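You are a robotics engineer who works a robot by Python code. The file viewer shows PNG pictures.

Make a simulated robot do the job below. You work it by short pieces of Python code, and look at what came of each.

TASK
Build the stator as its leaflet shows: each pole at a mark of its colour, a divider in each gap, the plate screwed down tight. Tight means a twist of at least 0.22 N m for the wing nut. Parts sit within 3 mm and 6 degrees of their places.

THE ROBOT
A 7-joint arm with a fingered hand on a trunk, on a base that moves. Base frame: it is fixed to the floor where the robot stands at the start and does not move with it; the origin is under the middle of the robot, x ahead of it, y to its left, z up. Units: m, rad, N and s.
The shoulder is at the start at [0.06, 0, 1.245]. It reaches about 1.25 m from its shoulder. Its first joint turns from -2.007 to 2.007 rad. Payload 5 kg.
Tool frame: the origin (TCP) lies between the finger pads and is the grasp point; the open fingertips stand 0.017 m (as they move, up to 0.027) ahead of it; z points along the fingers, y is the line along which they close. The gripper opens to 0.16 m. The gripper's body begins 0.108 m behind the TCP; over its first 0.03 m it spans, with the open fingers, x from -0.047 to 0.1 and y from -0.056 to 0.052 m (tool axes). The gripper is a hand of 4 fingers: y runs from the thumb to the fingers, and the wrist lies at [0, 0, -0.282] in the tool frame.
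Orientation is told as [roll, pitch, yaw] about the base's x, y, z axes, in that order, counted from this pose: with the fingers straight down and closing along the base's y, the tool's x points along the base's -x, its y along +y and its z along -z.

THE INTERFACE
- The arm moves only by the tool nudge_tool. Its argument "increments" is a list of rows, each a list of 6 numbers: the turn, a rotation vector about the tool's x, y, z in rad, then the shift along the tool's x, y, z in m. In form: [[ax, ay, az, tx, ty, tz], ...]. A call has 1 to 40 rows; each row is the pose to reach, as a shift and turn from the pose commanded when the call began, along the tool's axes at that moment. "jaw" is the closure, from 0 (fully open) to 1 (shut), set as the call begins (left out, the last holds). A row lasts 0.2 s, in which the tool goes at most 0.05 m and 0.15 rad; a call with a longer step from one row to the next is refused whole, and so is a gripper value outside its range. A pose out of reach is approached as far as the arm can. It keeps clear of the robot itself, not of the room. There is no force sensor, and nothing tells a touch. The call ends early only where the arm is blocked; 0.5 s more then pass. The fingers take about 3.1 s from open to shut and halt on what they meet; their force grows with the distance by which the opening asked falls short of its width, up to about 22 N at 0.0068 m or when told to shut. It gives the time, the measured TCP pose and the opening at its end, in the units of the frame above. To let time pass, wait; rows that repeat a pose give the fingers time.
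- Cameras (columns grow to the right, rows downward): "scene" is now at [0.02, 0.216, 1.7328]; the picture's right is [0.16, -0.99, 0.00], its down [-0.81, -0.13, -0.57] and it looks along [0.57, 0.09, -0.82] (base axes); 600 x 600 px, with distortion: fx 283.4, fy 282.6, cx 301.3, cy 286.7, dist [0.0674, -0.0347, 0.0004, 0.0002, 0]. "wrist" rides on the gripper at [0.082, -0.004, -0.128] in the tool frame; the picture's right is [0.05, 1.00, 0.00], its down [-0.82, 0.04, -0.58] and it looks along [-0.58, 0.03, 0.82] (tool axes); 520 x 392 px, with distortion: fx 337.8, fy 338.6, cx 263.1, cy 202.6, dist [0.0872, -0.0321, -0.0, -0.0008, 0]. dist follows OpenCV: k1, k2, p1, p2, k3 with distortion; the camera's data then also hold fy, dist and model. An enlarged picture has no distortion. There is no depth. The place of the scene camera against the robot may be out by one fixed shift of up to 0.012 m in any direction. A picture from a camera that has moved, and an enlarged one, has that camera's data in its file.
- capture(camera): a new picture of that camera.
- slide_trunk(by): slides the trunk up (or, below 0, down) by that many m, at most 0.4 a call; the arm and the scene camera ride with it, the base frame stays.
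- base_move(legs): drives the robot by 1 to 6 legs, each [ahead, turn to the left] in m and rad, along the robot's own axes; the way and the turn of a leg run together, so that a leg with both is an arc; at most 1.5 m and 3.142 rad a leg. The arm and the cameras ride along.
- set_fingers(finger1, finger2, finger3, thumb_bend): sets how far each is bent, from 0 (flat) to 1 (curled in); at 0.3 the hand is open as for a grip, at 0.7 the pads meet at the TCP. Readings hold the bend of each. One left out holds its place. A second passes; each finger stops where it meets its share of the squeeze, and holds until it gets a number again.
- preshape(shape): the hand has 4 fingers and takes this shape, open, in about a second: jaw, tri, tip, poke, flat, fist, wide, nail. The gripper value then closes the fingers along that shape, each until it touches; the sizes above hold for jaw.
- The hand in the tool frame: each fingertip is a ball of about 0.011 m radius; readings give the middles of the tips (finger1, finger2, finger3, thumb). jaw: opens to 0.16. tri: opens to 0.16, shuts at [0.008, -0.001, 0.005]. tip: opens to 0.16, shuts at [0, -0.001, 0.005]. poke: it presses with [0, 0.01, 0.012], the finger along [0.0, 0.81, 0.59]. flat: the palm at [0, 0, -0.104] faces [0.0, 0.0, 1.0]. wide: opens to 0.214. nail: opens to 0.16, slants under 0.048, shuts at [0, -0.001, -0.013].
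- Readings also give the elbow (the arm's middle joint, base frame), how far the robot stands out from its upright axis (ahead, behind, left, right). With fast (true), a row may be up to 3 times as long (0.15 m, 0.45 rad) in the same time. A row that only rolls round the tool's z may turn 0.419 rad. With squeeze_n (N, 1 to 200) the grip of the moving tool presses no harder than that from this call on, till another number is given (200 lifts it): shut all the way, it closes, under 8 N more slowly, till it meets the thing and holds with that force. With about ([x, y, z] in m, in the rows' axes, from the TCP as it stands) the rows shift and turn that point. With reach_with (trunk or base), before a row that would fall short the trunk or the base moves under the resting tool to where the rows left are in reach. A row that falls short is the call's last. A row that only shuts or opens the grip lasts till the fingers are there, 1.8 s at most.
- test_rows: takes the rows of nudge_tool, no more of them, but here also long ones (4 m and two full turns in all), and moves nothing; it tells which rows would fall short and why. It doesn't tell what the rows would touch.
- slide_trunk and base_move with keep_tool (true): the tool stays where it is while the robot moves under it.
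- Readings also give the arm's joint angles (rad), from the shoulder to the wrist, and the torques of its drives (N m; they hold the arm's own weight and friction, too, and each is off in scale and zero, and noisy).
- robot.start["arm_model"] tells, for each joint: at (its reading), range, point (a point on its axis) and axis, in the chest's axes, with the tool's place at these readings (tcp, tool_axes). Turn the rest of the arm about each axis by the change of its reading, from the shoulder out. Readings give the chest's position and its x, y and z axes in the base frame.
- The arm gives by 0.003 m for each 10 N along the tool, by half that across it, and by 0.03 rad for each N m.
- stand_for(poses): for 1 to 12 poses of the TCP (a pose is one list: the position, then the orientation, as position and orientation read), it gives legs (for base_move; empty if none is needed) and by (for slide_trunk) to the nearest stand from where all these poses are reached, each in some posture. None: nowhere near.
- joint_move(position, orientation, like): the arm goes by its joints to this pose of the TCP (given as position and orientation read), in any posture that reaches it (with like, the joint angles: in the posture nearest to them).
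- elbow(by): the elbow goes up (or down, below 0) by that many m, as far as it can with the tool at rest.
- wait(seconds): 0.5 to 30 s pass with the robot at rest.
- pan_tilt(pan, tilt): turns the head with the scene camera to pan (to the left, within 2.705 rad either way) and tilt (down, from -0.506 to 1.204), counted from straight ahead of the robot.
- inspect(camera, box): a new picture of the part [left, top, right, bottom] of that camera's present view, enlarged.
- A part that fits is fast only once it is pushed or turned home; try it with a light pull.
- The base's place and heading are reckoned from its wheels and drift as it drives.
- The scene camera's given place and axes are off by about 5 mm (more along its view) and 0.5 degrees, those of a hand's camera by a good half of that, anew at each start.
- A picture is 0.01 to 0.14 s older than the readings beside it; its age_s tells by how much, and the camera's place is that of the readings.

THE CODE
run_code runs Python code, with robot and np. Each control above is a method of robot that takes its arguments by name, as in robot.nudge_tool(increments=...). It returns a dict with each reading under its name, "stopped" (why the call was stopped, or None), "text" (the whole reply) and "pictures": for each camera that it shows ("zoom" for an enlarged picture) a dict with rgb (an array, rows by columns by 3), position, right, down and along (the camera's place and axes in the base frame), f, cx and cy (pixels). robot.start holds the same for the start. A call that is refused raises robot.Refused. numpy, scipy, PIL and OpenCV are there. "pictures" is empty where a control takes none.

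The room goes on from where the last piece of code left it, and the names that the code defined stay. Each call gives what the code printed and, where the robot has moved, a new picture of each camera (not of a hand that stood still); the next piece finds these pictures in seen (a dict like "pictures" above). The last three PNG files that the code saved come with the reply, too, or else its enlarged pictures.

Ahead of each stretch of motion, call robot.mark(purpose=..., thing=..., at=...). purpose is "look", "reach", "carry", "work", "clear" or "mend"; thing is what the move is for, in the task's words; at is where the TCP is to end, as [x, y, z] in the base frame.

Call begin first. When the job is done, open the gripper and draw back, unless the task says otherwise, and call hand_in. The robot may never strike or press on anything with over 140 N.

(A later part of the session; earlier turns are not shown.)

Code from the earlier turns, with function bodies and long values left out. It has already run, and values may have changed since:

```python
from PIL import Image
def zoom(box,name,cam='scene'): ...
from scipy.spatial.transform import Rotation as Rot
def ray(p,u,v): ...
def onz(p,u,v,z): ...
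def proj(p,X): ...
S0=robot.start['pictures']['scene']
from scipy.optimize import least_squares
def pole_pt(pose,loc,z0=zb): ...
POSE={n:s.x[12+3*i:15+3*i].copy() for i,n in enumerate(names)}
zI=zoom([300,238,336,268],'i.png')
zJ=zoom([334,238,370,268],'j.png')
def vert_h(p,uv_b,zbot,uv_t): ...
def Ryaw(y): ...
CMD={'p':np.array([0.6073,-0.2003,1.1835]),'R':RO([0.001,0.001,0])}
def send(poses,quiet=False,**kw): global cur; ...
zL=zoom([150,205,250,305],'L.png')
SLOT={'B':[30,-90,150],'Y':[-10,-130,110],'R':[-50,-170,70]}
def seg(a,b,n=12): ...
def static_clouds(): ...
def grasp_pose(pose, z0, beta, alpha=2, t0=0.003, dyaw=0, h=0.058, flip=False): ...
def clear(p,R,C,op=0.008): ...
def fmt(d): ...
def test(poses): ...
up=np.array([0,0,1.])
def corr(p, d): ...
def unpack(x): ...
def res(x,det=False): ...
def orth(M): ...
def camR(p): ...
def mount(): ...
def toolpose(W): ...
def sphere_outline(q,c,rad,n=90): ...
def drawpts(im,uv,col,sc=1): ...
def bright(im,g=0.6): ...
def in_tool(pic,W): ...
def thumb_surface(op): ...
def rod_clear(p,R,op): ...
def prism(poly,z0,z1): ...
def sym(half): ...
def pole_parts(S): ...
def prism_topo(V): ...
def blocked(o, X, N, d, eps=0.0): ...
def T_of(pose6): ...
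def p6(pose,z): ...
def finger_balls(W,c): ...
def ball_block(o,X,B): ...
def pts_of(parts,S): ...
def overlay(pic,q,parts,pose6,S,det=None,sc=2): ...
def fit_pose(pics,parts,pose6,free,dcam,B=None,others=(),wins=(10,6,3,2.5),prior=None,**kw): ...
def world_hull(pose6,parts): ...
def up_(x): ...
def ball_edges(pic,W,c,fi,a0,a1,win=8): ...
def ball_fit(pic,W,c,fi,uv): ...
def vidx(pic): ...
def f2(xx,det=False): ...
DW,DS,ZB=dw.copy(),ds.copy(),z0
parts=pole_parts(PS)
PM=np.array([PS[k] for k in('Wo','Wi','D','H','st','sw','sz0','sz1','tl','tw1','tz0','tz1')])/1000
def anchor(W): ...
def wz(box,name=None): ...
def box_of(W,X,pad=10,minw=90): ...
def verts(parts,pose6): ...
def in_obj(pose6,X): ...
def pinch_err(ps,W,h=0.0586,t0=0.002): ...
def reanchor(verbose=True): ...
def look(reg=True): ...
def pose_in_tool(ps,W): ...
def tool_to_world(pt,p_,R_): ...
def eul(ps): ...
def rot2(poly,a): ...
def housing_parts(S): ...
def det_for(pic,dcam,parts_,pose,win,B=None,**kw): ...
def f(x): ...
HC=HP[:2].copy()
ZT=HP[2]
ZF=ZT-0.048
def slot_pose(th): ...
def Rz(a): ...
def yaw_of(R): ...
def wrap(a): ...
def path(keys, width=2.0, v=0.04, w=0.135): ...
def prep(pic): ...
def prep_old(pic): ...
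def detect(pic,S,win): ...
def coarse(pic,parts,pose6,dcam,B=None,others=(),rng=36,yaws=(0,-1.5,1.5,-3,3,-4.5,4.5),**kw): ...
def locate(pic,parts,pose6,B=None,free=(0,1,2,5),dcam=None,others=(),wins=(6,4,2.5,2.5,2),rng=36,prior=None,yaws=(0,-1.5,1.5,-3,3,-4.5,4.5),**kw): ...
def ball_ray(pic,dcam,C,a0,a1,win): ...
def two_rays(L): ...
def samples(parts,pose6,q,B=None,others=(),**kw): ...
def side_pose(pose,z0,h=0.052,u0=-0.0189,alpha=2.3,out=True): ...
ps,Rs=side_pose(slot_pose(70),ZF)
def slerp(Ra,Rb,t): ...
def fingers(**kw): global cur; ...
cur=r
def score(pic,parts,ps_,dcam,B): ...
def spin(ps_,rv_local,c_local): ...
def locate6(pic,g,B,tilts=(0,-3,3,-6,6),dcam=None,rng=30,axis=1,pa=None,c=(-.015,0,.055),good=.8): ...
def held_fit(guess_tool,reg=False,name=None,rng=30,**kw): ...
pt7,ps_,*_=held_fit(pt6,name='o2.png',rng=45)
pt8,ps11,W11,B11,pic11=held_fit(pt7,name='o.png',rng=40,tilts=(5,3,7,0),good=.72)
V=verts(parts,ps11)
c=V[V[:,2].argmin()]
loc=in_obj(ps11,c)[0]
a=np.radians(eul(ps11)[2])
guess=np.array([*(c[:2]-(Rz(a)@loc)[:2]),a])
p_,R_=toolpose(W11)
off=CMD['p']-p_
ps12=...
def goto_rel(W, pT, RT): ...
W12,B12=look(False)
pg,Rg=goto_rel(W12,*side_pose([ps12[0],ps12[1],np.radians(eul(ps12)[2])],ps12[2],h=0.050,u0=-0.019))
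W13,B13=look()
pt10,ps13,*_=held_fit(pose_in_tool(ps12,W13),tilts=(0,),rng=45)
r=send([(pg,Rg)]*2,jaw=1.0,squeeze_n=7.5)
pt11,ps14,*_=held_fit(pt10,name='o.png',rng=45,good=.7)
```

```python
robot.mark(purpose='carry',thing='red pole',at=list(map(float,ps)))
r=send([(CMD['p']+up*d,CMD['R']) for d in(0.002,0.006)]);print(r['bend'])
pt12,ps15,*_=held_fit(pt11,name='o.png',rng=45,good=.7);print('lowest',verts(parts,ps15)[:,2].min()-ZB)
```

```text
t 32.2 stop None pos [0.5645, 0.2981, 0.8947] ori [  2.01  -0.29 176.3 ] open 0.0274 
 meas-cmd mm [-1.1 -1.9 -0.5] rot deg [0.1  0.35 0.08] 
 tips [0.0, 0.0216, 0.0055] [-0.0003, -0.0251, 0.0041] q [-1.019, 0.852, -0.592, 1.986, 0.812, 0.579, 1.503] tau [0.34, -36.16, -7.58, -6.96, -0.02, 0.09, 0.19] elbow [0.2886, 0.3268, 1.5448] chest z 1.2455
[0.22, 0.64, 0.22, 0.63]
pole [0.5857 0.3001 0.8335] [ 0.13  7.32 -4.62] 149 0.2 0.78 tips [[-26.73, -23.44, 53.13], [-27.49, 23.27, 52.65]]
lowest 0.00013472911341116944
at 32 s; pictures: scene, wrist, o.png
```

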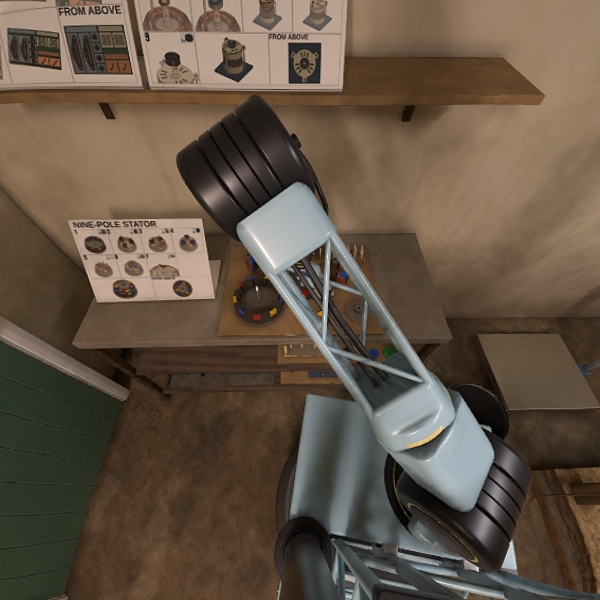

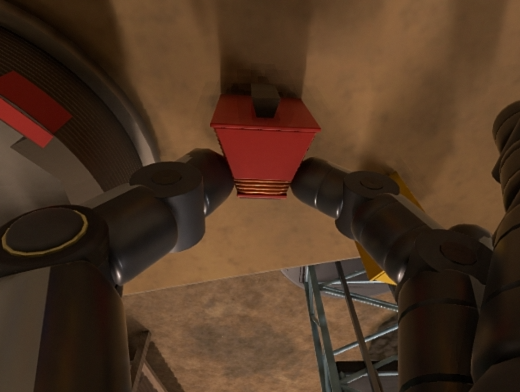

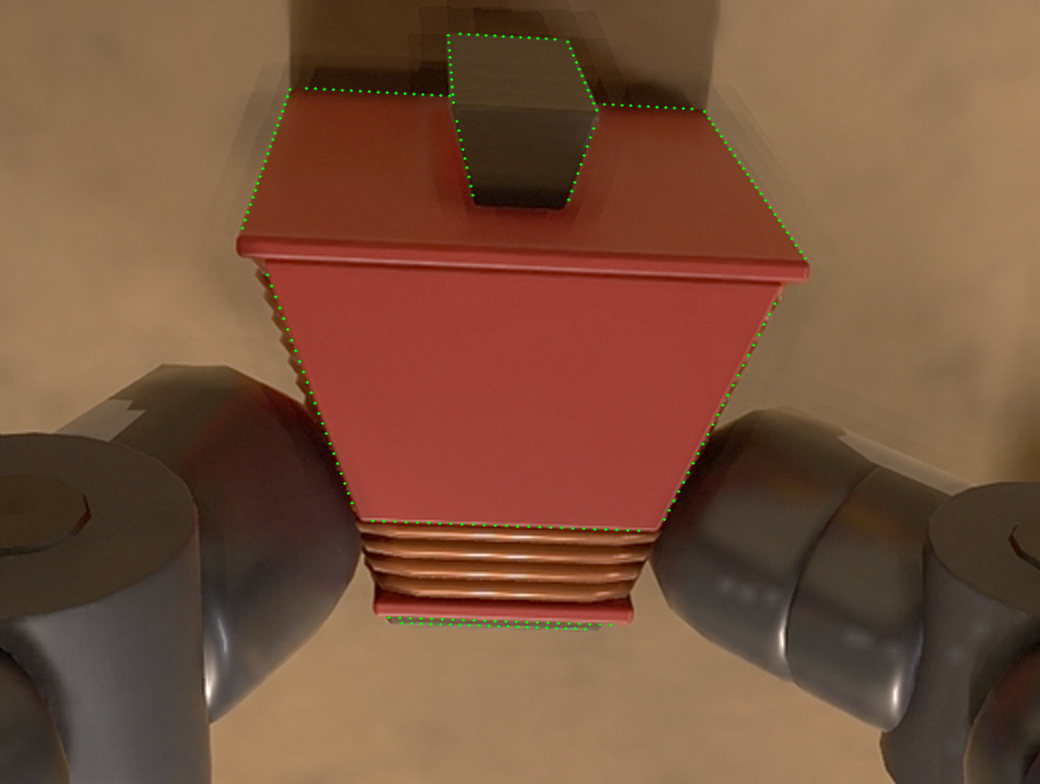

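```python
POSE['R1']=np.array([ps15[0],ps15[1],np.radians(eul(ps15)[2])])
IDLE=np.array([[0.01,124.5,-14.5],[0.05,119.8,-10.8],[0.08,115.5,-7],[0.21,101.7,2.7],[0.26,95,4.5],[0.3,90.3,6.3],[0.45,60,6.5],[0.7,11,6]])
def finger_chain(y,z):
    # three links from the base, arched outward
    b=np.array([48.,-104]);t=np.array([y,z]);d=np.linalg.norm(t-b);u=(t-b)/d;n=np.array([u[1],-u[0]]);k=np.sqrt(max(120.5-d,0)/9.8)
    return [t,b+u*(d*0.775)+n*13*k,b+u*(d*0.41)+n*19*k,b]
def hand_pts(op=0.0,idle=(0.01,)):
    o=op*1000/2
    th=[(0,-28.7-o,4.2),(0,-39.6-.8*o,-19.3),(0,-63-.45*o,-55),(0,-47,-104)]
    f2=[(0,24.7+o,6.2),(0,42+.8*o,-17),(0,58+.45*o,-57),(0,48,-104)]
    H={'thumb':(np.vstack([seg(th[i],th[i+1]) for i in range(3)]),12.5),'f2':(np.vstack([seg(f2[i],f2[i+1]) for i in range(3)]),11.5)}
    for k,x in(('f1',30),('f3',-30)):
        P=[]
        for b in idle:
            ch=[(x,*c) for c in finger_chain(np.interp(b,IDLE[:,0],IDLE[:,1]),np.interp(b,IDLE[:,0],IDLE[:,2]))];P+=[seg(ch[i],ch[i+1],8) for i in range(3)]
        H[k]=(np.vstack(P),11.2)
    H['palm']=(np.array([(x,y,z) for x in np.linspace(-40,40,5) for y in np.linspace(-47,47,6) for z in(-114,-135,-160)]),12)
    H['cam']=(np.array([(x,y,z) for x in(60,75,90) for y in(-14,6) for z in(-118,-140)]),12)
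    H['wrist']=(np.array([(0,0,-282.),(0,0,-230)]),72)
    return {k:(v[0]/1000,v[1]/1000) for k,v in H.items()}
from scipy.spatial import cKDTree
def pole_cloud(pose,z0):
    Wo,Wi,D,H=PM[:4]
    top=np.array([[-D*t,(Wo+(Wi-Wo)*t)/2*s_,H] for t in np.linspace(0,1,12) for s_ in np.linspace(-1,1,13)])
    ex=np.array([[u,v,z] for z in(.0477,.04,.03,.02) for u,v in[(.0083,.006),(.0083,-.006),(.0083,0),(-.0394,.01),(-.0394,0),(-.0394,-.01)]])
    return np.vstack([pole_pt(pose,top-[0,0,dz],z0) for dz in np.arange(0,.05,.006)]+[pole_pt(pose,ex,z0)])
# rack and leaflet again with the calibrated scene camera
qJ,qI,qS=corr(zJ,DS),corr(zI,DS),corr(S0,DS)
B_,T_=vert_h(qJ,(459,430),ZB,(465,381));ZR=T_[2]
B9_,T9=vert_h(qJ,(418,377),ZR,(440,273));B1_,T1=vert_h(qI,(161,381),ZR,(160,279));ZD=(T9[2]+T1[2])/2
print('rack top',ZR-ZB,'div top',ZD-ZB,T1,T9,onz(qJ,425,202,ZD)-onz(qJ,440,273,ZD))
DIV0=[onz(qI,160,279,ZD)[:2]+i*(onz(qJ,440,273,ZD)-onz(qI,160,279,ZD))[:2]/8 for i in range(9)]
rk=(DIV0[0]-DIV0[8])/np.linalg.norm(DIV0[0]-DIV0[8]);nw=np.array([rk[1],-rk[0],0]);print('nw',nw)
ZTAB=ZB-0.012
LA=onz(corr(zL,DS),383,559,ZTAB+.004);LB_=onz(qS,95,302,ZTAB+.004);dirn=(LB_-LA)/np.linalg.norm(LB_-LA);o,d=ray(corr(zL,DS),307,83);LT=o+d*(((LA-o)@dirn)/(d@dirn));print('leaflet',LA,LT,dirn)
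print('wall',onz(qS,480,319,0)@nw,onz(qJ,300,60,ZTAB)@nw);WALL=0.99
def static_clouds():
    C={'rod':np.array([[*HC,z] for z in np.arange(.85,ZB+.1155,.002)])}
    C['div']=np.array([[*(a+t*nw[:2]),z] for a in DIV0 for t in np.linspace(0,.031,9) for z in np.arange(ZD,ZR,-.005)])
    C['leaf']=np.array([LA+(LT-LA)*t+dirn*s_ for t in np.linspace(0,1,80) for s_ in np.arange(0,.2,.005)])
    C['hous']=np.array([[HC[0]+r_*np.cos(a),HC[1]+r_*np.sin(a),z] for a in np.radians(np.arange(0,360,3)) for r_,z in[(.0875,ZT),(.0875,ZT-.008),(.0875,ZT-.016),(.0875,ZT-.024),(.0875,ZT-.032),(.081,ZT),(.075,ZT)]])
    return C
def clear(p,R,C,op=0.008,idle=(0.01,),lim=0.008):
    out={};T={n:cKDTree(c) for n,c in C.items()}
    for k,(P,rad) in hand_pts(op,idle).items():
        Q=P@R.T+p
        for n in C:
            d=T[n].query(Q)[0].min()-rad-(0.004 if n=='rod' else 0)
            if d<lim: out[k+'/'+n]=round(float(d*1000),1)
        d=(WALL-Q@nw).min()-rad
        if d<0.03: out[k+'/wall']=round(float(d*1000),1)
    return out
def rod_clear(p,R,op):
    Q=thumb_surface(op)@R.T+p;Q=Q[Q[:,2]<ZB+0.116]
    return round(float(np.linalg.norm(Q[:,:2]-HC,axis=1).min()-0.004)*1000,1)
SW=(0.01,.05,.1,.15,.21,.27,.33)
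for beta,dy,t0 in[(20,4,.0045),(24,4,.0045),(28,4,.0045),(32,4,.0045)]:
    g=grasp_pose(slot_pose(70),ZF,beta,dyaw=dy,t0=t0,h=.0584);print(beta,rod_clear(*g,0),rod_clear(*g,.004))
for beta in(26,-26):
    G_=dict(beta=beta,dyaw=4*np.sign(beta),t0=.0045,h=.0584);print('beta',beta)
    for n in['R1','R2','R3','Y1','Y2','Y3','B1','B2','B3']:
        C=static_clouds()
        for m in POSE:
            if m!=n and 'RYB'.index(m[0])>='RYB'.index(n[0]): C[m]=pole_cloud(POSE[m],ZB)
        print(' ',n,clear(*grasp_pose(POSE[n],ZB,**G_),C,idle=SW))
    for c in 'RYB':
        for th in SLOT[c]:
            C=static_clouds()
            for m in POSE:
                if 'RYB'.index(m[0])>='RYB'.index(c) and m!='R1': C[m]=pole_cloud(POSE[m],ZB)
            print(' ',c,th,{k:v for k,v in clear(*grasp_pose(slot_pose(th),ZF,**G_),C,op=0.004,idle=SW).items() if k not in('f2/hous','thumb/rod')})
```

```text
rack top 0.024237884737917215 div top 0.0742952234763593 [0.7661 0.3159 0.9075] [0.8056 0.0952 0.9078] [0.0302 0.0059 0.    ]
nw [0.9841 0.1778 0.    ]
leaflet [0.5416 0.6363 0.8253] [0.6886 0.6663 1.0881] [-0.1999  0.9798  0.    ]
wall 0.9832958620803631 0.9924849414026079
20 -0.7 -1.5
24 0.6 -0.3
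28 1.8 1.0
32 3.0 2.2
beta 26
  R1 {'f1/Y3': 7.4, 'f3/Y3': 1.5}
  R2 {'f3/div': -5.4, 'f3/Y2': -10.5}
  R3 {'thumb/div': 2.0, 'f3/div': -7.9, 'wrist/wall': 10.8}
  Y1 {}
  Y2 {'thumb/B3': 5.2, 'f1/wall': 29.5}
  Y3 {'f1/div': -2.0}
  B1 {'f3/hous': 7.1}
  B2 {}
  B3 {}
  R -50 {}
  R -170 {}
  R 70 {}
  Y -10 {'f3/B3': -4.7}
  Y -130 {}
  Y 110 {}
  B 30 {'f3/B1': -9.4}
  B -90 {}
  B 150 {}
beta -26
  R1 {'f1/Y3': -10.3}
  R2 {'f3/Y2': 2.5, 'palm/wall': 21.8, 'cam/wall': -6.6, 'wrist/wall': -46.1}
  R3 {'f1/Y3': -0.9, 'f3/div': 1.4}
  Y1 {}
  Y2 {'f1/wall': 22.0}
  Y3 {'f1/div': -10.0}
  B1 {'f1/B3': -6.4, 'wrist/wall': 14.3}
  B2 {}
  B3 {}
  R -50 {}
  R -170 {}
  R 70 {'f1/leaf': 4.2}
  Y -10 {}
  Y -130 {}
  Y 110 {}
  B 30 {}
  B -90 {}
  B 150 {}
at 32 s; pictures: none, as the robot has not moved
```

```python
import itertools
def pick_clouds(n,gone=()):
    C=static_clouds()
    for m in POSE:
        if m!=n and m not in gone and 'RYB'.index(m[0])>='RYB'.index(n[0]): C[m]=pole_cloud(POSE[m],ZB)
    return C
def scan(n,gone,betas,idle=SW):
    C=pick_clouds(n,gone);out=[]
    for beta,dy,t0,al in itertools.product(betas,(0,2,4,5.5),(.003,.0045,.006),(2,3.5)):
        G_=dict(beta=beta,dyaw=dy*np.sign(beta),t0=t0,alpha=al,h=.0584+(al-2)*.0004)
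        rc=rod_clear(*grasp_pose(slot_pose(70),ZF,**G_),.004)
        if t0+0.0265*np.radians(dy)>0.0078: continue
        c=clear(*grasp_pose(POSE[n],ZB,**G_),C,idle=idle,lim=.012)
        m=min([v if 'wall' not in k else v-4 for k,v in c.items()]+[12])
        out.append((min(m,rc+3.0),m,rc,G_,c))
    out.sort(key=lambda a:(-a[0],-a[1]))
    for o in out[:4]: print(n,o[2],{k:round(float(v),4) for k,v in o[3].items()},o[4])
scan('R1',(),(22,26,30,34));scan('R2',('R1',),(-14,-16,-18,-20));scan('R3',('R1','R2'),(-22,-26,-30,-34));scan('Y3',('Y1','Y2'),(26,30,34))
```

```text
R1 2.4 {'beta': 34.0, 'dyaw': 2.0, 't0': 0.006, 'alpha': 3.5, 'h': 0.059} {'f1/Y3': 11.8, 'f3/Y3': 5.5}
R1 2.6 {'beta': 34.0, 'dyaw': 2.0, 't0': 0.006, 'alpha': 2.0, 'h': 0.0584} {'f1/Y3': 8.8, 'f3/Y3': 5.4}
R1 1.4 {'beta': 30.0, 'dyaw': 2.0, 't0': 0.006, 'alpha': 2.0, 'h': 0.0584} {'f1/Y3': 7.4, 'f3/Y3': 6.3}
R1 1.2 {'beta': 34.0, 'dyaw': 0.0, 't0': 0.006, 'alpha': 2.0, 'h': 0.0584} {'f1/Y3': 8.0, 'f3/Y3': 9.0}
R2 -3.3 {'beta': -16.0, 'dyaw': -2.0, 't0': 0.003, 'alpha': 3.5, 'h': 0.059} {'f3/div': 10.9, 'f3/Y2': 0.5, 'cam/wall': 14.1, 'wrist/wall': 3.8}
R2 -3.4 {'beta': -16.0, 'dyaw': 0.0, 't0': 0.003, 'alpha': 3.5, 'h': 0.059} {'f3/div': 11.6, 'f3/Y2': 0.5, 'cam/wall': 15.1, 'wrist/wall': 4.9}
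R2 -3.4 {'beta': -14.0, 'dyaw': 0.0, 't0': 0.006, 'alpha': 3.5, 'h': 0.059} {'f3/Y2': -0.5, 'cam/wall': 16.2, 'wrist/wall': 11.4}
R2 -3.0 {'beta': -14.0, 'dyaw': -2.0, 't0': 0.0045, 'alpha': 3.5, 'h': 0.059} {'f3/div': 10.4, 'f3/Y2': -0.5, 'cam/wall': 16.7, 'wrist/wall': 11.8}
R3 0.2 {'beta': -26.0, 'dyaw': -4.0, 't0': 0.0045, 'alpha': 3.5, 'h': 0.059} {'f1/Y3': 2.4, 'f3/div': 1.7}
R3 -1.4 {'beta': -22.0, 'dyaw': -2.0, 't0': 0.006, 'alpha': 3.5, 'h': 0.059} {'f1/Y3': 3.5, 'f3/div': 4.8}
R3 -1.4 {'beta': -26.0, 'dyaw': -2.0, 't0': 0.0045, 'alpha': 3.5, 'h': 0.059} {'f1/Y3': 1.9, 'f3/div': 4.3}
R3 -0.1 {'beta': -26.0, 'dyaw': -2.0, 't0': 0.006, 'alpha': 3.5, 'h': 0.059} {'f1/Y3': 1.6, 'f3/div': 5.7}
Y3 2.4 {'beta': 34.0, 'dyaw': 2.0, 't0': 0.006, 'alpha': 3.5, 'h': 0.059} {'f1/div': 5.5}
Y3 1.1 {'beta': 34.0, 'dyaw': 2.0, 't0': 0.0045, 'alpha': 3.5, 'h': 0.059} {'f1/div': 5.2}
Y3 0.9 {'beta': 34.0, 'dyaw': 0.0, 't0': 0.006, 'alpha': 3.5, 'h': 0.059} {'f1/div': 6.4}
Y3 1.1 {'beta': 30.0, 'dyaw': 2.0, 't0': 0.006, 'alpha': 3.5, 'h': 0.059} {'f1/div': 3.9}
at 32 s; pictures: none, as the robot has not moved
```

```python
reanchor(False)
GP=dict(beta=30,dyaw=2,t0=0.0055,alpha=2.5,h=0.0582)
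pg,Rg=grasp_pose(POSE['R1'],ZB,**GP)
rows=[(CMD['p'],CMD['R'])]+path([(CMD['p']+.026*up,CMD['R'],.02),(pg+.034*up,Rg),(pg+.018*up,Rg,.015)])
def path_clear(rows,C,op=0.012,idle=(0.01,),skip=()):
    worst={}
    for i,(p,R) in enumerate(rows):
        for k,v in clear(p,R,C,op,idle).items():
            if k not in skip and (k not in worst or v<worst[k][0]): worst[k]=(v,i)
    return worst
print(len(rows),test(rows),path_clear(rows,pick_clouds('R1')))
robot.mark(purpose='mend',thing='red pole',at=list(map(float,pg)))
r=send(rows,jaw=0.735)
def see_pole(n,free=(0,1,2,5),name=None,rng=40,pad=20):
    W,B=look();p_,R_=toolpose(W);g=p6(POSE[n],ZB);g[:3]+=p_-CMD['p']
    pic=wz(box_of(W,verts(parts,g),pad=pad));oth=sum([world_hull(p6(POSE[m],ZB),parts) for m in POSE if m!=n],[])
    ps_,info=locate(pic,parts,g,B,free=free,rng=rng,others=oth);info['score']=round(score(pic,parts,ps_,DW,B),2)
    tips=np.array(cur['fingertips'])[[1,3]]*[0,1,0]+[[0,0,.0062],[0,0,.004]]
    print(n,ps_[:3],eul(ps_),info,'\n tips',np.round(in_obj(pose_in_tool(ps_,W),tips)*1000,2).tolist())
    if name: q=corr(pic,DW);Image.fromarray(overlay(pic,q,parts,ps_,samples(parts,ps_,q,B,oth))).save(name)
    return ps_,W,B,pic
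psA,WA,BA,picA=see_pole('R1',name='o.png')
```

```text
18 every row is in reach {}
t 37.6 stop None pos [0.5712, 0.2946, 0.915] ori [  3.04  30.08 -90.99] open 0.0442 
 meas-cmd mm [0.5 1.4 0.9] rot deg [ 0.11 -0.13  0.12] 
 tips [-0.0004, 0.0325, 0.0059] [-0.0004, -0.0338, 0.0038] q [0.276, 0.866, 0.681, 2.175, 0.094, 0.065, 0.106] tau [0.17, -32.9, 9.43, -5.23, -0.03, -0.31, 0.11] elbow [0.4504, -0.0859, 1.542] chest z 1.2455
R1 [0.5815 0.2987 0.8332] [ 0.    0.   -4.31] {'n': 108, 'med': 0.14, 'inl': 0.99, 'sd': array([0.03, 0.04, 0.26, 1.69]), 'score': 0.69} 
 tips [[22.75, -2.82, 77.41], [-43.51, -5.84, 76.35]]
at 38 s; pictures: scene, wrist, o.png
```

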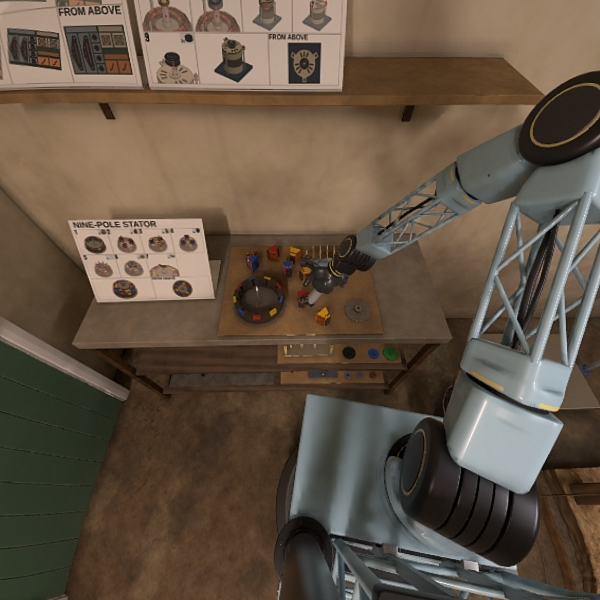

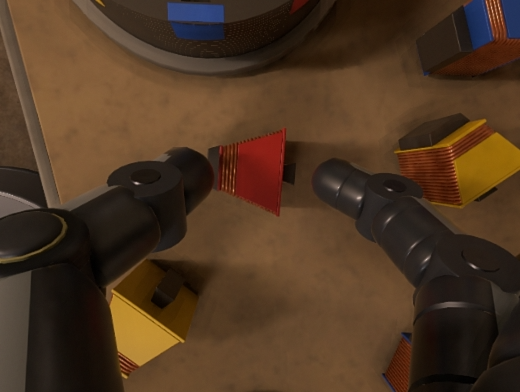

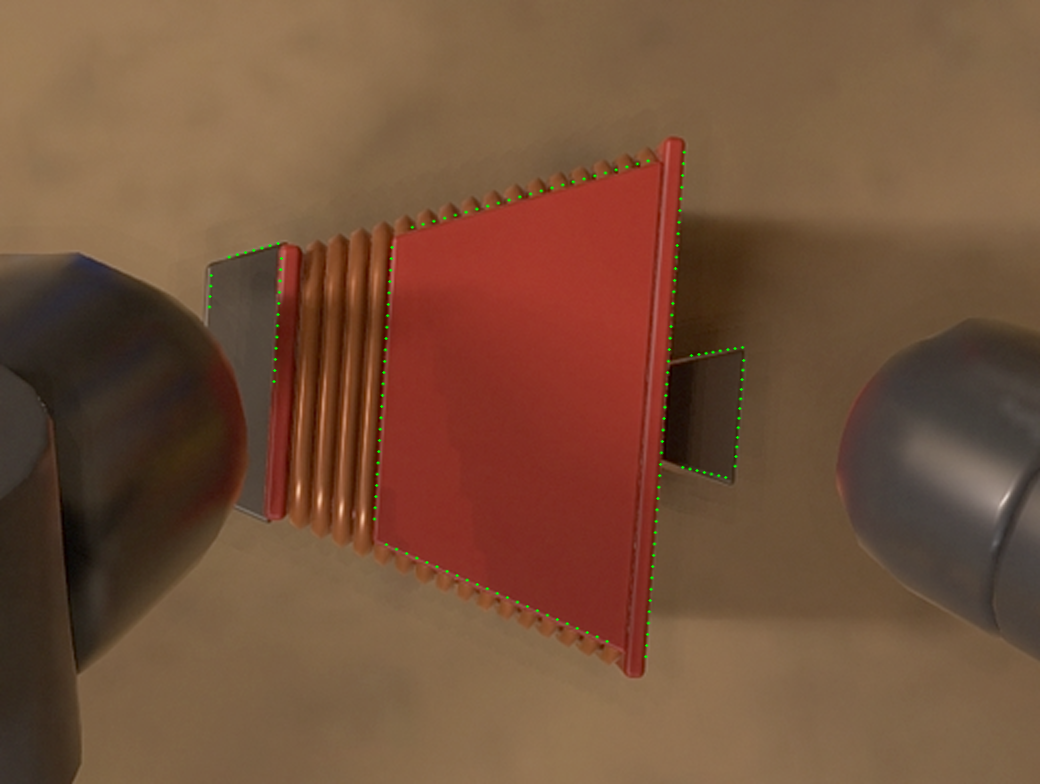

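```python
def grasp_pose(pose,z0,beta,alpha=2,t0=0.003,dyaw=0,h=0.058):
    c=pole_pt(pose,[-PM[2]/2,-t0*np.sign(beta),h],z0)[0]
    R=Ryaw(pose[2]-np.pi/2+np.radians(dyaw))@Rot.from_rotvec([np.radians(-alpha),0,0]).as_matrix()@Rot.from_rotvec([0,np.radians(beta),0]).as_matrix()
    return c-R@np.array([0,-0.001,0.0051]),R
def xya(ps_): return np.array([ps_[0],ps_[1],np.radians(Rot.from_rotvec(ps_[3:]).as_euler('xyz',degrees=True)[2])])
def update_pole(n,ps_,W): POSE[n]=xya(ps_)+np.r_[(CMD['p']-toolpose(W)[0])[:2],0]
def descend(pg,Rg,fr=(.3,.65,.9,1)):
    d=pg-CMD['p'];out=[]
    for f_ in fr:
        l=min(1,f_*1.8);out.append((CMD['p']+np.r_[d[:2]*l,d[2]*f_],slerp(CMD['R'],Rg,l)))
    return out
update_pole('R1',psA,WA)
pg,Rg=goto_rel(WA,*grasp_pose(xya(psA),psA[2],**GP))
robot.mark(purpose='mend',thing='red pole',at=list(map(float,pg)))
r=send(descend(pg,Rg),jaw=0.755)
psA,WA,BA,picA=see_pole('R1',name='o.png')
```

```text
t 38.8 stop None pos [0.5658, 0.2925, 0.8963] ori [  2.81  29.79 -90.99] open 0.0386 
 meas-cmd mm [ 0.7 -0.   0.8] rot deg [ 0.01  0.01 -0.11] 
 tips [-0.0002, 0.0292, 0.0069] [0.0003, -0.032, 0.0051] q [0.264, 0.897, 0.663, 2.176, 0.086, 0.035, 0.096] tau [0.16, -33.69, 8.62, -4.31, -0.04, -0.28, 0.08] elbow [0.465, -0.0827, 1.5335] chest z 1.2455
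R1 [0.5826 0.2992 0.834 ] [ 0.    0.   -4.37] {'n': 99, 'med': 0.07, 'inl': 1.0, 'sd': array([0.03, 0.03, 0.19, 1.85]), 'score': 0.8} 
 tips [[14.16, -3.29, 58.24], [-47.0, -6.35, 57.41]]
at 39 s; pictures: scene, wrist, o.png
```

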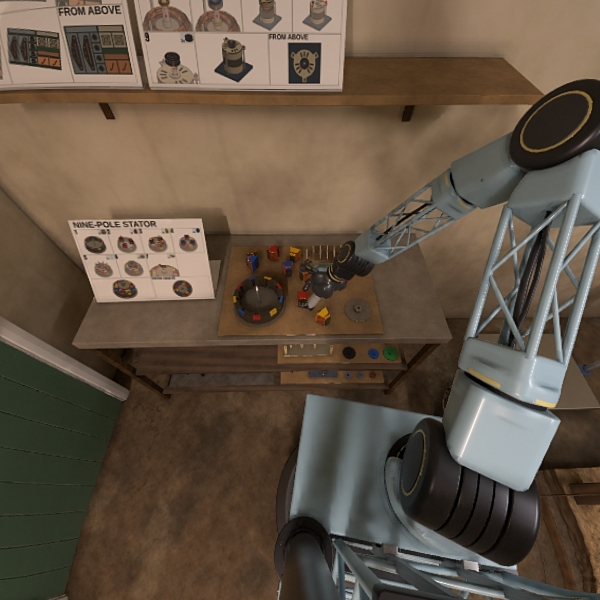

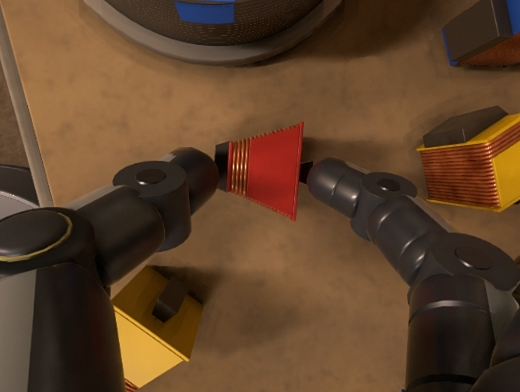

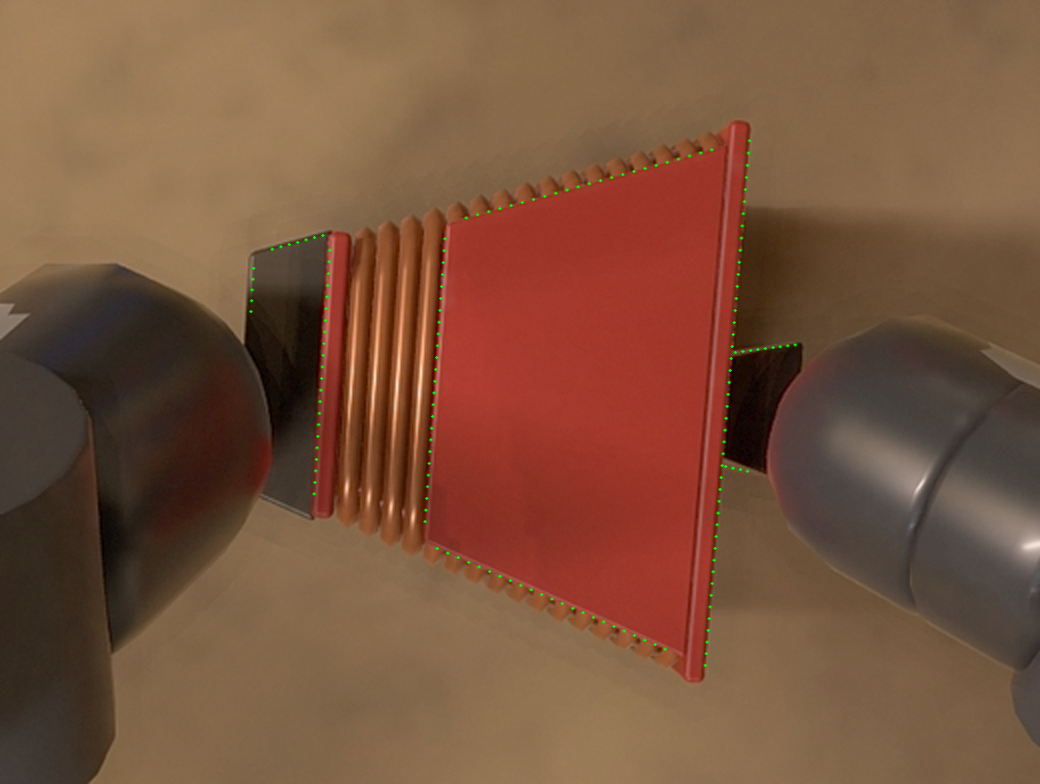

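```python
def held_fit(guess_tool,reg=False,name=None,rng=30,prior=None,pad=14,**kw):
    W,B=look(reg);g=tool_to_world(guess_tool,*toolpose(W));pic=wz(box_of(W,verts(parts,g),pad=pad))
    if prior is None: ps_,info=locate6(pic,g,B,rng=rng,**kw)
    else:
        ps_,info=locate(pic,parts,g,B,free=prior,rng=rng);info['score']=round(score(pic,parts,ps_,DW,B),2)
    pt=pose_in_tool(ps_,W);tips=np.array(cur['fingertips'])[[1,3]]*[0,1,0]+[[0,0,.0062],[0,0,.004]]
    print('pole',ps_[:3],eul(ps_),info['n'],info['med'],info['score'],'tips',np.round(in_obj(pt,tips)*1000,2).tolist())
    if name: q=corr(pic,DW);Image.fromarray(overlay(pic,q,parts,ps_,samples(parts,ps_,q,B))).save(name)
    return pt,ps_,W,B,pic
ptA=pose_in_tool(psA,WA)
r=send([(CMD['p'],CMD['R'])]*4,jaw=1.0,squeeze_n=12);print(r['bend'],r['fingertips'])
ptB,psB,WB,BB,picB=held_fit(ptA,prior=(0,1,2,5),name='o.png',pad=20)
zM=zoom([285,275,320,310],'m.png')
```

```text
t 40.7 stop None pos [0.5657, 0.2922, 0.8963] ori [  3.09  29.85 -90.76] open 0.0279 
 meas-cmd mm [ 0.6 -0.3  0.8] rot deg [ 0.07 -0.24 -0.02] 
 tips [-0.0005, 0.0244, 0.0069] [-0.0009, -0.026, 0.0041] q [0.264, 0.897, 0.663, 2.178, 0.084, 0.028, 0.096] tau [-0.68, -32.43, 9.55, -3.15, 0.06, 0.15, 0.12] elbow [0.464, -0.0796, 1.5292] chest z 1.2455
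[0.23, 0.63, 0.21, 0.63] [[0.0301, 0.099, 0.0035], [-0.0005, 0.0244, 0.0069], [-0.0297, 0.1027, 0.0025], [-0.0009, -0.026, 0.0041]]
pole [0.5811 0.2976 0.8333] [ 0.   -0.08 -3.66] 76 0.08 0.71 tips [[9.33, -3.42, 58.16], [-41.07, -5.6, 57.81]]
at 41 s; pictures: scene, wrist, o.png, m.png
```

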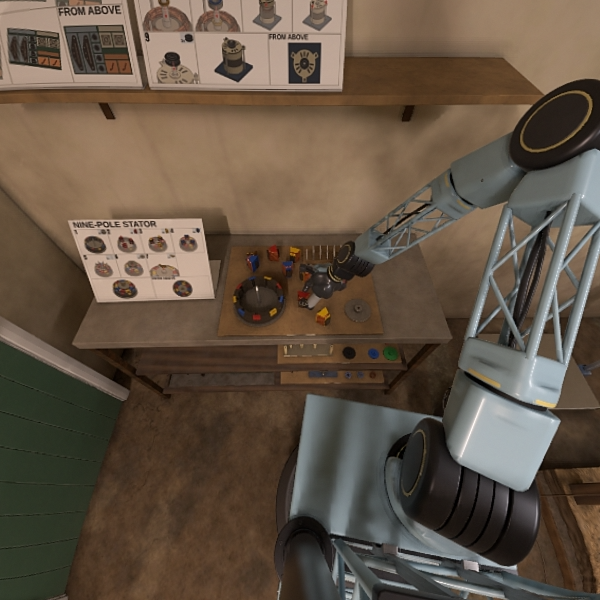

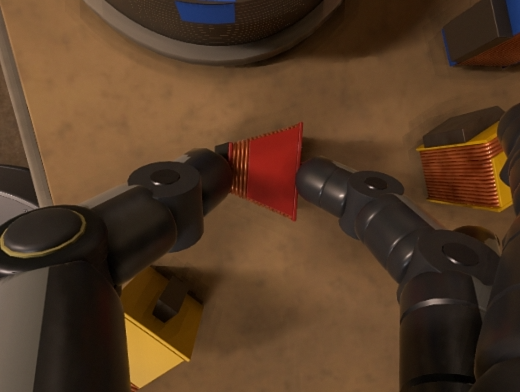

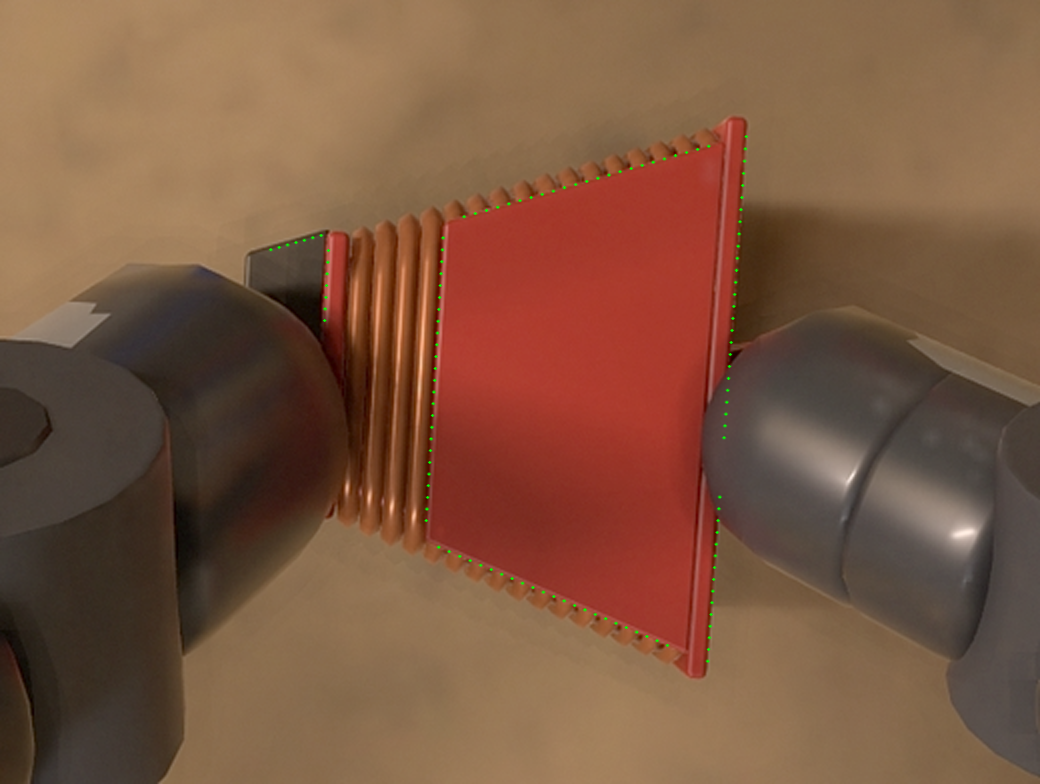

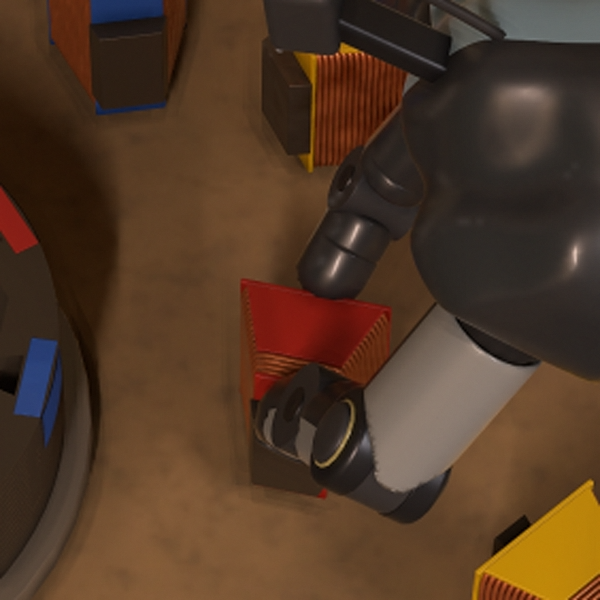

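```python
ps,Rs=grasp_pose(slot_pose(70),ZF,**GP)
robot.mark(purpose='carry',thing='red pole',at=list(map(float,ps)))
zS0=zM
r=send([(CMD['p']+up*d,CMD['R']) for d in(0.002,0.005)]);print(r['bend'])
ptC,psC,WC,BC,picC=held_fit(ptB,prior=(0,1,2,5),pad=20);zS1=robot.inspect(camera='scene',box=[285,275,320,310])['pictures']['zoom']
r=robot.wait(seconds=2);cur=r;print(r['bend'],r['opening'])
ptD,psD,WD,BD,picD=held_fit(ptC,prior=(0,1,2,5),pad=20,name='o.png');zS2=robot.inspect(camera='scene',box=[285,275,320,310])['pictures']['zoom']
for z_ in(zS0,zS1,zS2):
    a,info=locate(z_,parts,psB,BB,free=(0,1,3,4,5),dcam=DS);print(a[:3],eul(a),info['n'],info['med'])
Image.fromarray(np.hstack([bright(z_['rgb'][200:540,200:480]) for z_ in(zS0,zS1,zS2)])).save('o2.png')
```

```text
t 41.5 stop None pos [0.5649, 0.2919, 0.8996] ori [  2.81  29.91 -90.99] open 0.0274 
 meas-cmd mm [-0.2 -0.6 -0.9] rot deg [ 0.13  0.01 -0.11] 
 tips [-0.0005, 0.0236, 0.0061] [-0.0009, -0.026, 0.0041] q [0.264, 0.888, 0.665, 2.182, 0.087, 0.037, 0.099] tau [0.17, -34.41, 10.18, -5.31, 0.05, -0.18, 0.04] elbow [0.4605, -0.0796, 1.5319] chest z 1.2454
[0.25, 0.63, 0.26, 0.63]
pole [0.58   0.2994 0.8337] [-0.06  0.1  -3.37] 82 0.12 0.79 tips [[8.55, -3.81, 60.82], [-41.07, -5.69, 60.51]]
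[0.25, 0.63, 0.26, 0.63] 0.0274
pole [0.5804 0.2995 0.8335] [-0.06  0.09 -3.43] 84 0.13 0.77 tips [[8.6, -3.8, 61.12], [-41.01, -5.72, 60.81]]
[0.5818 0.2991 0.8333] [ 0.07  0.79 -3.51] 89 0.17
[0.5803 0.2985 0.8333] [-0.91  1.45 -2.92] 97 0.17
[0.5809 0.2986 0.8333] [-1.06  1.72 -3.07] 86 0.17
at 44 s; pictures: scene, wrist, o.png, o2.png
```

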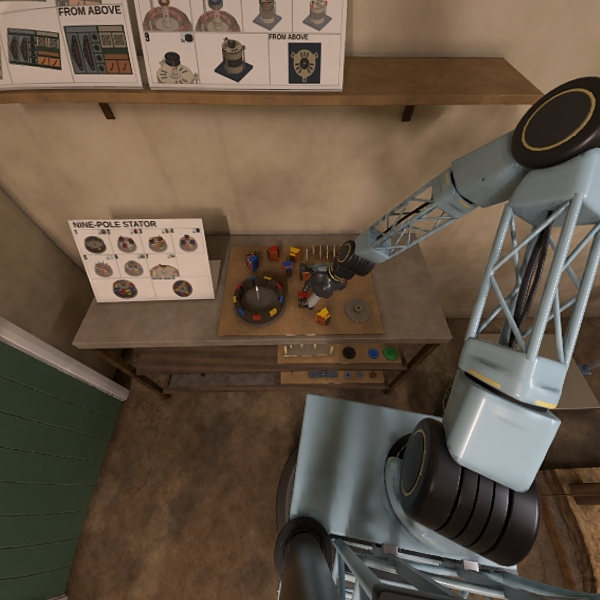

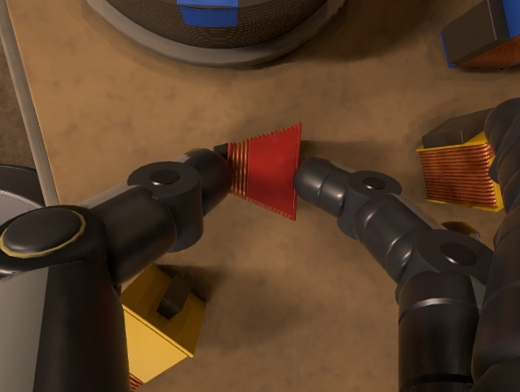

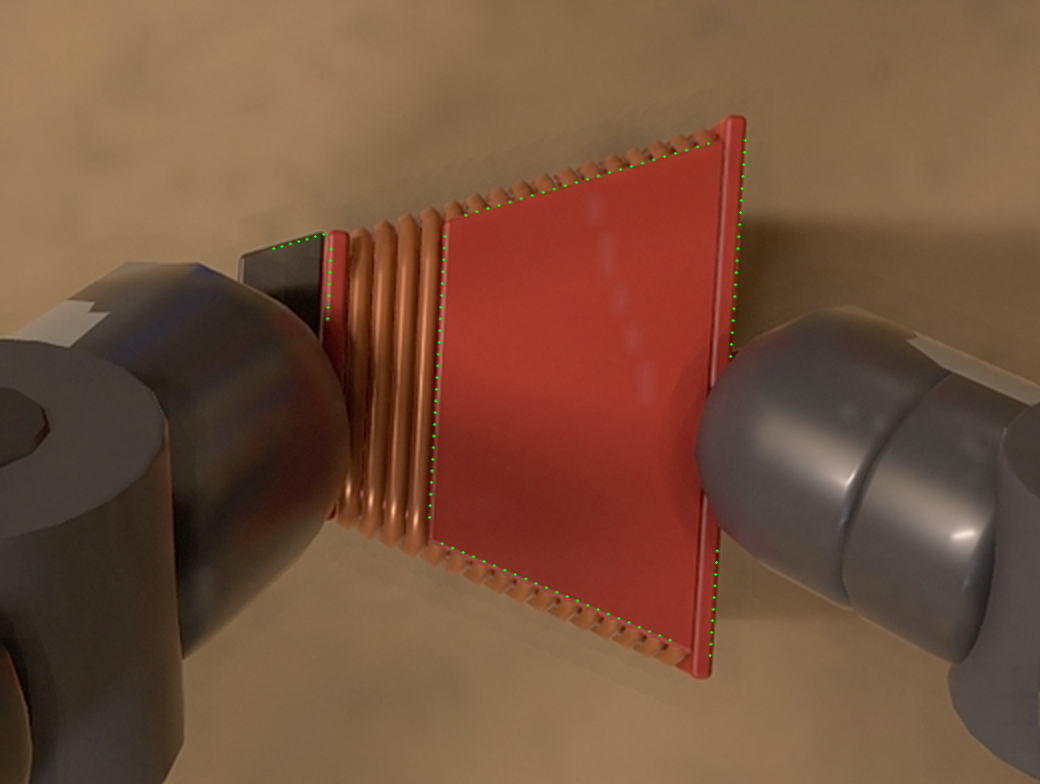

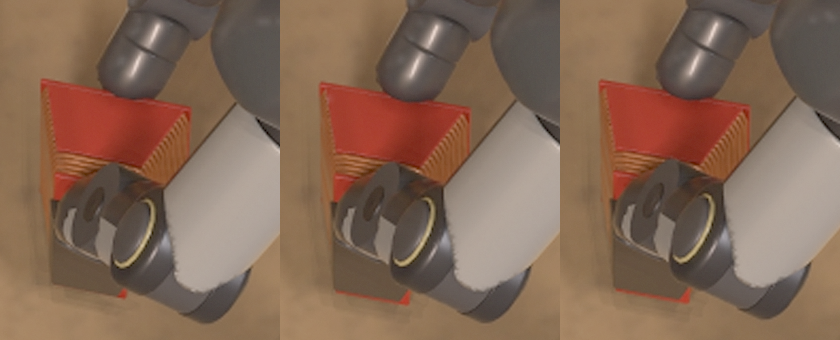

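```python
r=send([(CMD['p']+up*d,CMD['R']) for d in(0.002,0.005)]);print(r['bend'])
ptC,psC,WC,BC,picC=held_fit(ptD,prior=(0,1,2,5),pad=20);zS1=robot.inspect(camera='scene',box=[285,275,320,310])['pictures']['zoom']
r=robot.wait(seconds=2);cur=r;print(r['bend'],r['opening'])
ptD,psD,WD,BD,picD=held_fit(ptC,prior=(0,1,2,5),pad=20,name='o.png');zS2=robot.inspect(camera='scene',box=[285,275,320,310])['pictures']['zoom']
Image.fromarray(np.hstack([bright(z_['rgb'][200:540,200:480]) for z_ in(zS0,zS1,zS2)])).save('o2.png')
```

```text
t 44.3 stop None pos [0.5643, 0.2935, 0.9055] ori [  2.81  29.91 -90.99] open 0.0274 
 meas-cmd mm [-0.8  1.   0. ] rot deg [ 0.13  0.01 -0.11] 
 tips [-0.0005, 0.0236, 0.0061] [-0.0009, -0.026, 0.0041] q [0.265, 0.878, 0.668, 2.182, 0.091, 0.045, 0.103] tau [0.5, -34.86, 10.5, -5.3, -0.05, -0.26, 0.13] elbow [0.4613, -0.0829, 1.5387] chest z 1.2455
[0.25, 0.63, 0.26, 0.63]
pole [0.5801 0.3001 0.84  ] [-0.05  0.04 -3.19] 84 0.14 0.84 tips [[8.61, -3.86, 60.82], [-41.0, -5.62, 60.51]]
[0.25, 0.63, 0.26, 0.63] 0.0274
pole [0.5802 0.3001 0.8401] [-0.03  0.05 -3.13] 81 0.16 0.75 tips [[8.61, -3.86, 60.61], [-41.01, -5.56, 60.3]]
at 46 s; pictures: scene, wrist, o.png, o2.png
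```

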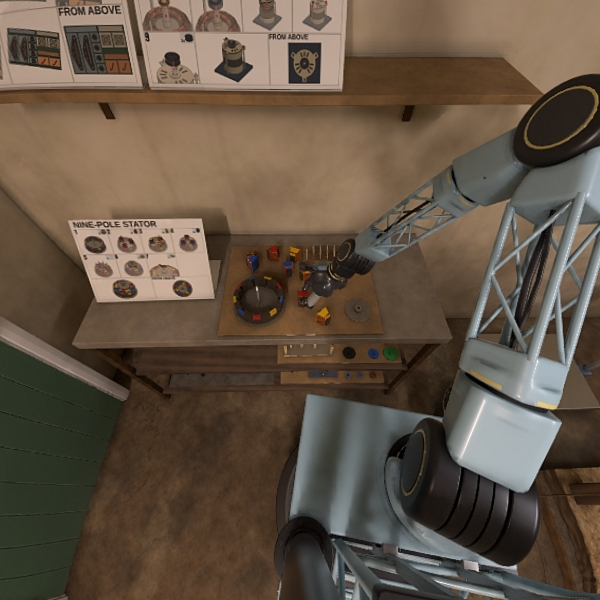

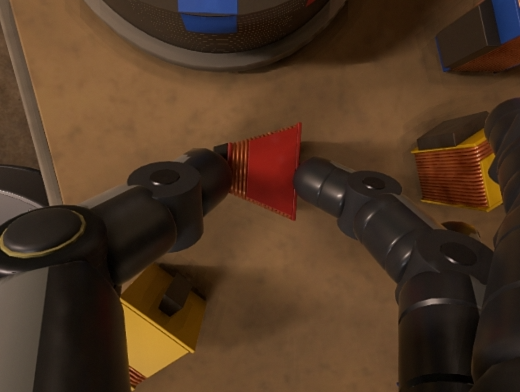

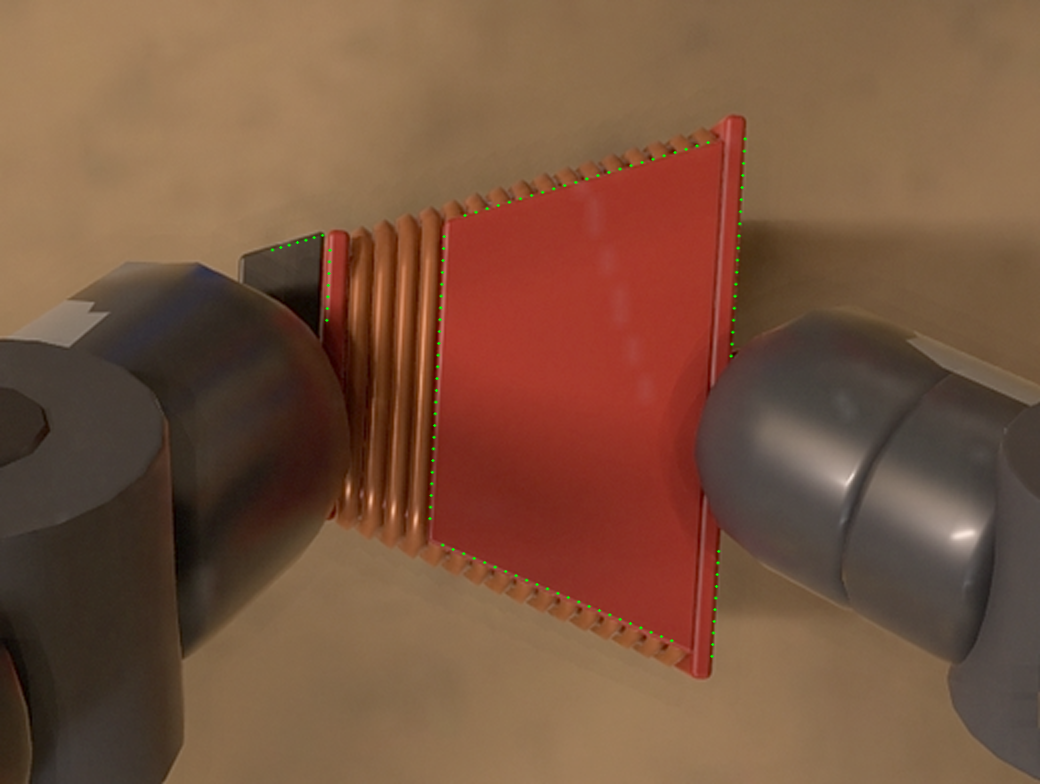

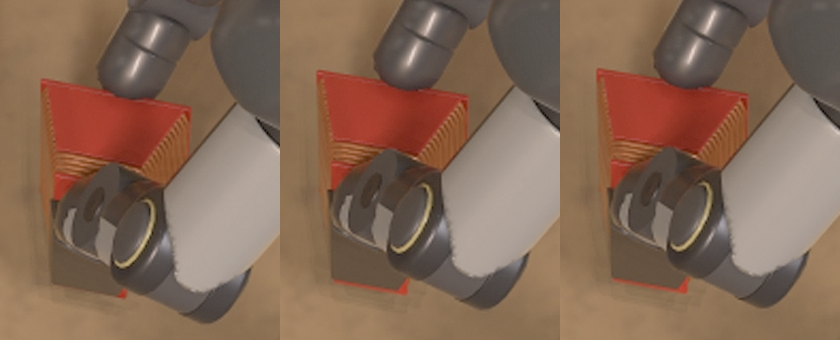

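```python
def joint_fit(picW,picS,ps_,B,pa=None,wins=(4,2.5,2.5,2),**kw):
    pa=parts if pa is None else pa
    qW,qS=corr(picW,DW),corr(picS,DS);c=np.array([-.016,0,.058])
    pS=coarse(picS,pa,ps_,DS,B,yaws=(0,),**kw);sh=np.array([(pS-ps_)[:3]@qS['right'],(pS-ps_)[:3]@qS['down']])
    x=np.r_[np.zeros(6),sh]
    def mk(x):
        a=spin(ps_,x[3:6],c);a[:3]+=x[:3];b=a.copy();b[:3]+=x[6]*qS['right']+x[7]*qS['down'];return a,b
    for win in wins:
        D_=[]
        for pic,q,k in((picW,qW,0),(picS,qS,1)):
            S=samples(pa,mk(x)[k],q,B,**kw);uv,n,ok,w=detect(pic,S,win);D_.append((q,pts_of(pa,S)[ok],uv[ok],n[ok],w[ok],k))
        def f(x):
            P_=mk(x);return np.concatenate([((proj(q,X@T_of(P_[k])[0].T+P_[k][:3])-uv)*n).sum(1)*w for q,X,uv,n,w,k in D_])
        s_=least_squares(f,x,loss='cauchy',f_scale=max(.7,win/4),x_scale=.001);x=s_.x
    a,b=mk(x);print('joint',a[:3],eul(a),'n',[len(d[1]) for d in D_],'med',np.round(np.median(np.abs(s_.fun)),2),'sd deg',np.round(np.degrees(np.sqrt(np.diag(np.linalg.pinv(s_.jac.T@s_.jac)))[3:6]),2),'scene shift',np.round(x[6:]*1000,1))
    return a,b
a0,b0=joint_fit(picB,zS0,psB,BB)
a1,b1=joint_fit(picD,zS2,psD,BD)
q=corr(zS2,DS);Image.fromarray(overlay(zS2,q,parts,b1,samples(parts,b1,q,BD))).save('o.png')
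HELD=pose_in_tool(a1,WD);print(in_obj(HELD,np.array([[0,.0236,.0062],[0,-.026,.004]]))*1000)
```

```text
joint [0.5804 0.2978 0.8332] [ 0.16  0.63 -3.62] n [83, 81] med 0.11 sd deg [0.19 0.27 0.1 ] scene shift [-1.1 -1.5]
joint [0.5775 0.2984 0.8401] [-1.85  2.53 -3.41] n [73, 87] med 0.26 sd deg [0.24 0.27 0.13] scene shift [-0.  -1.5]
[[  8.5725  -3.8669  61.0332]
 [-40.9774  -5.7323  58.5165]]
at 46 s; pictures: o.png
```

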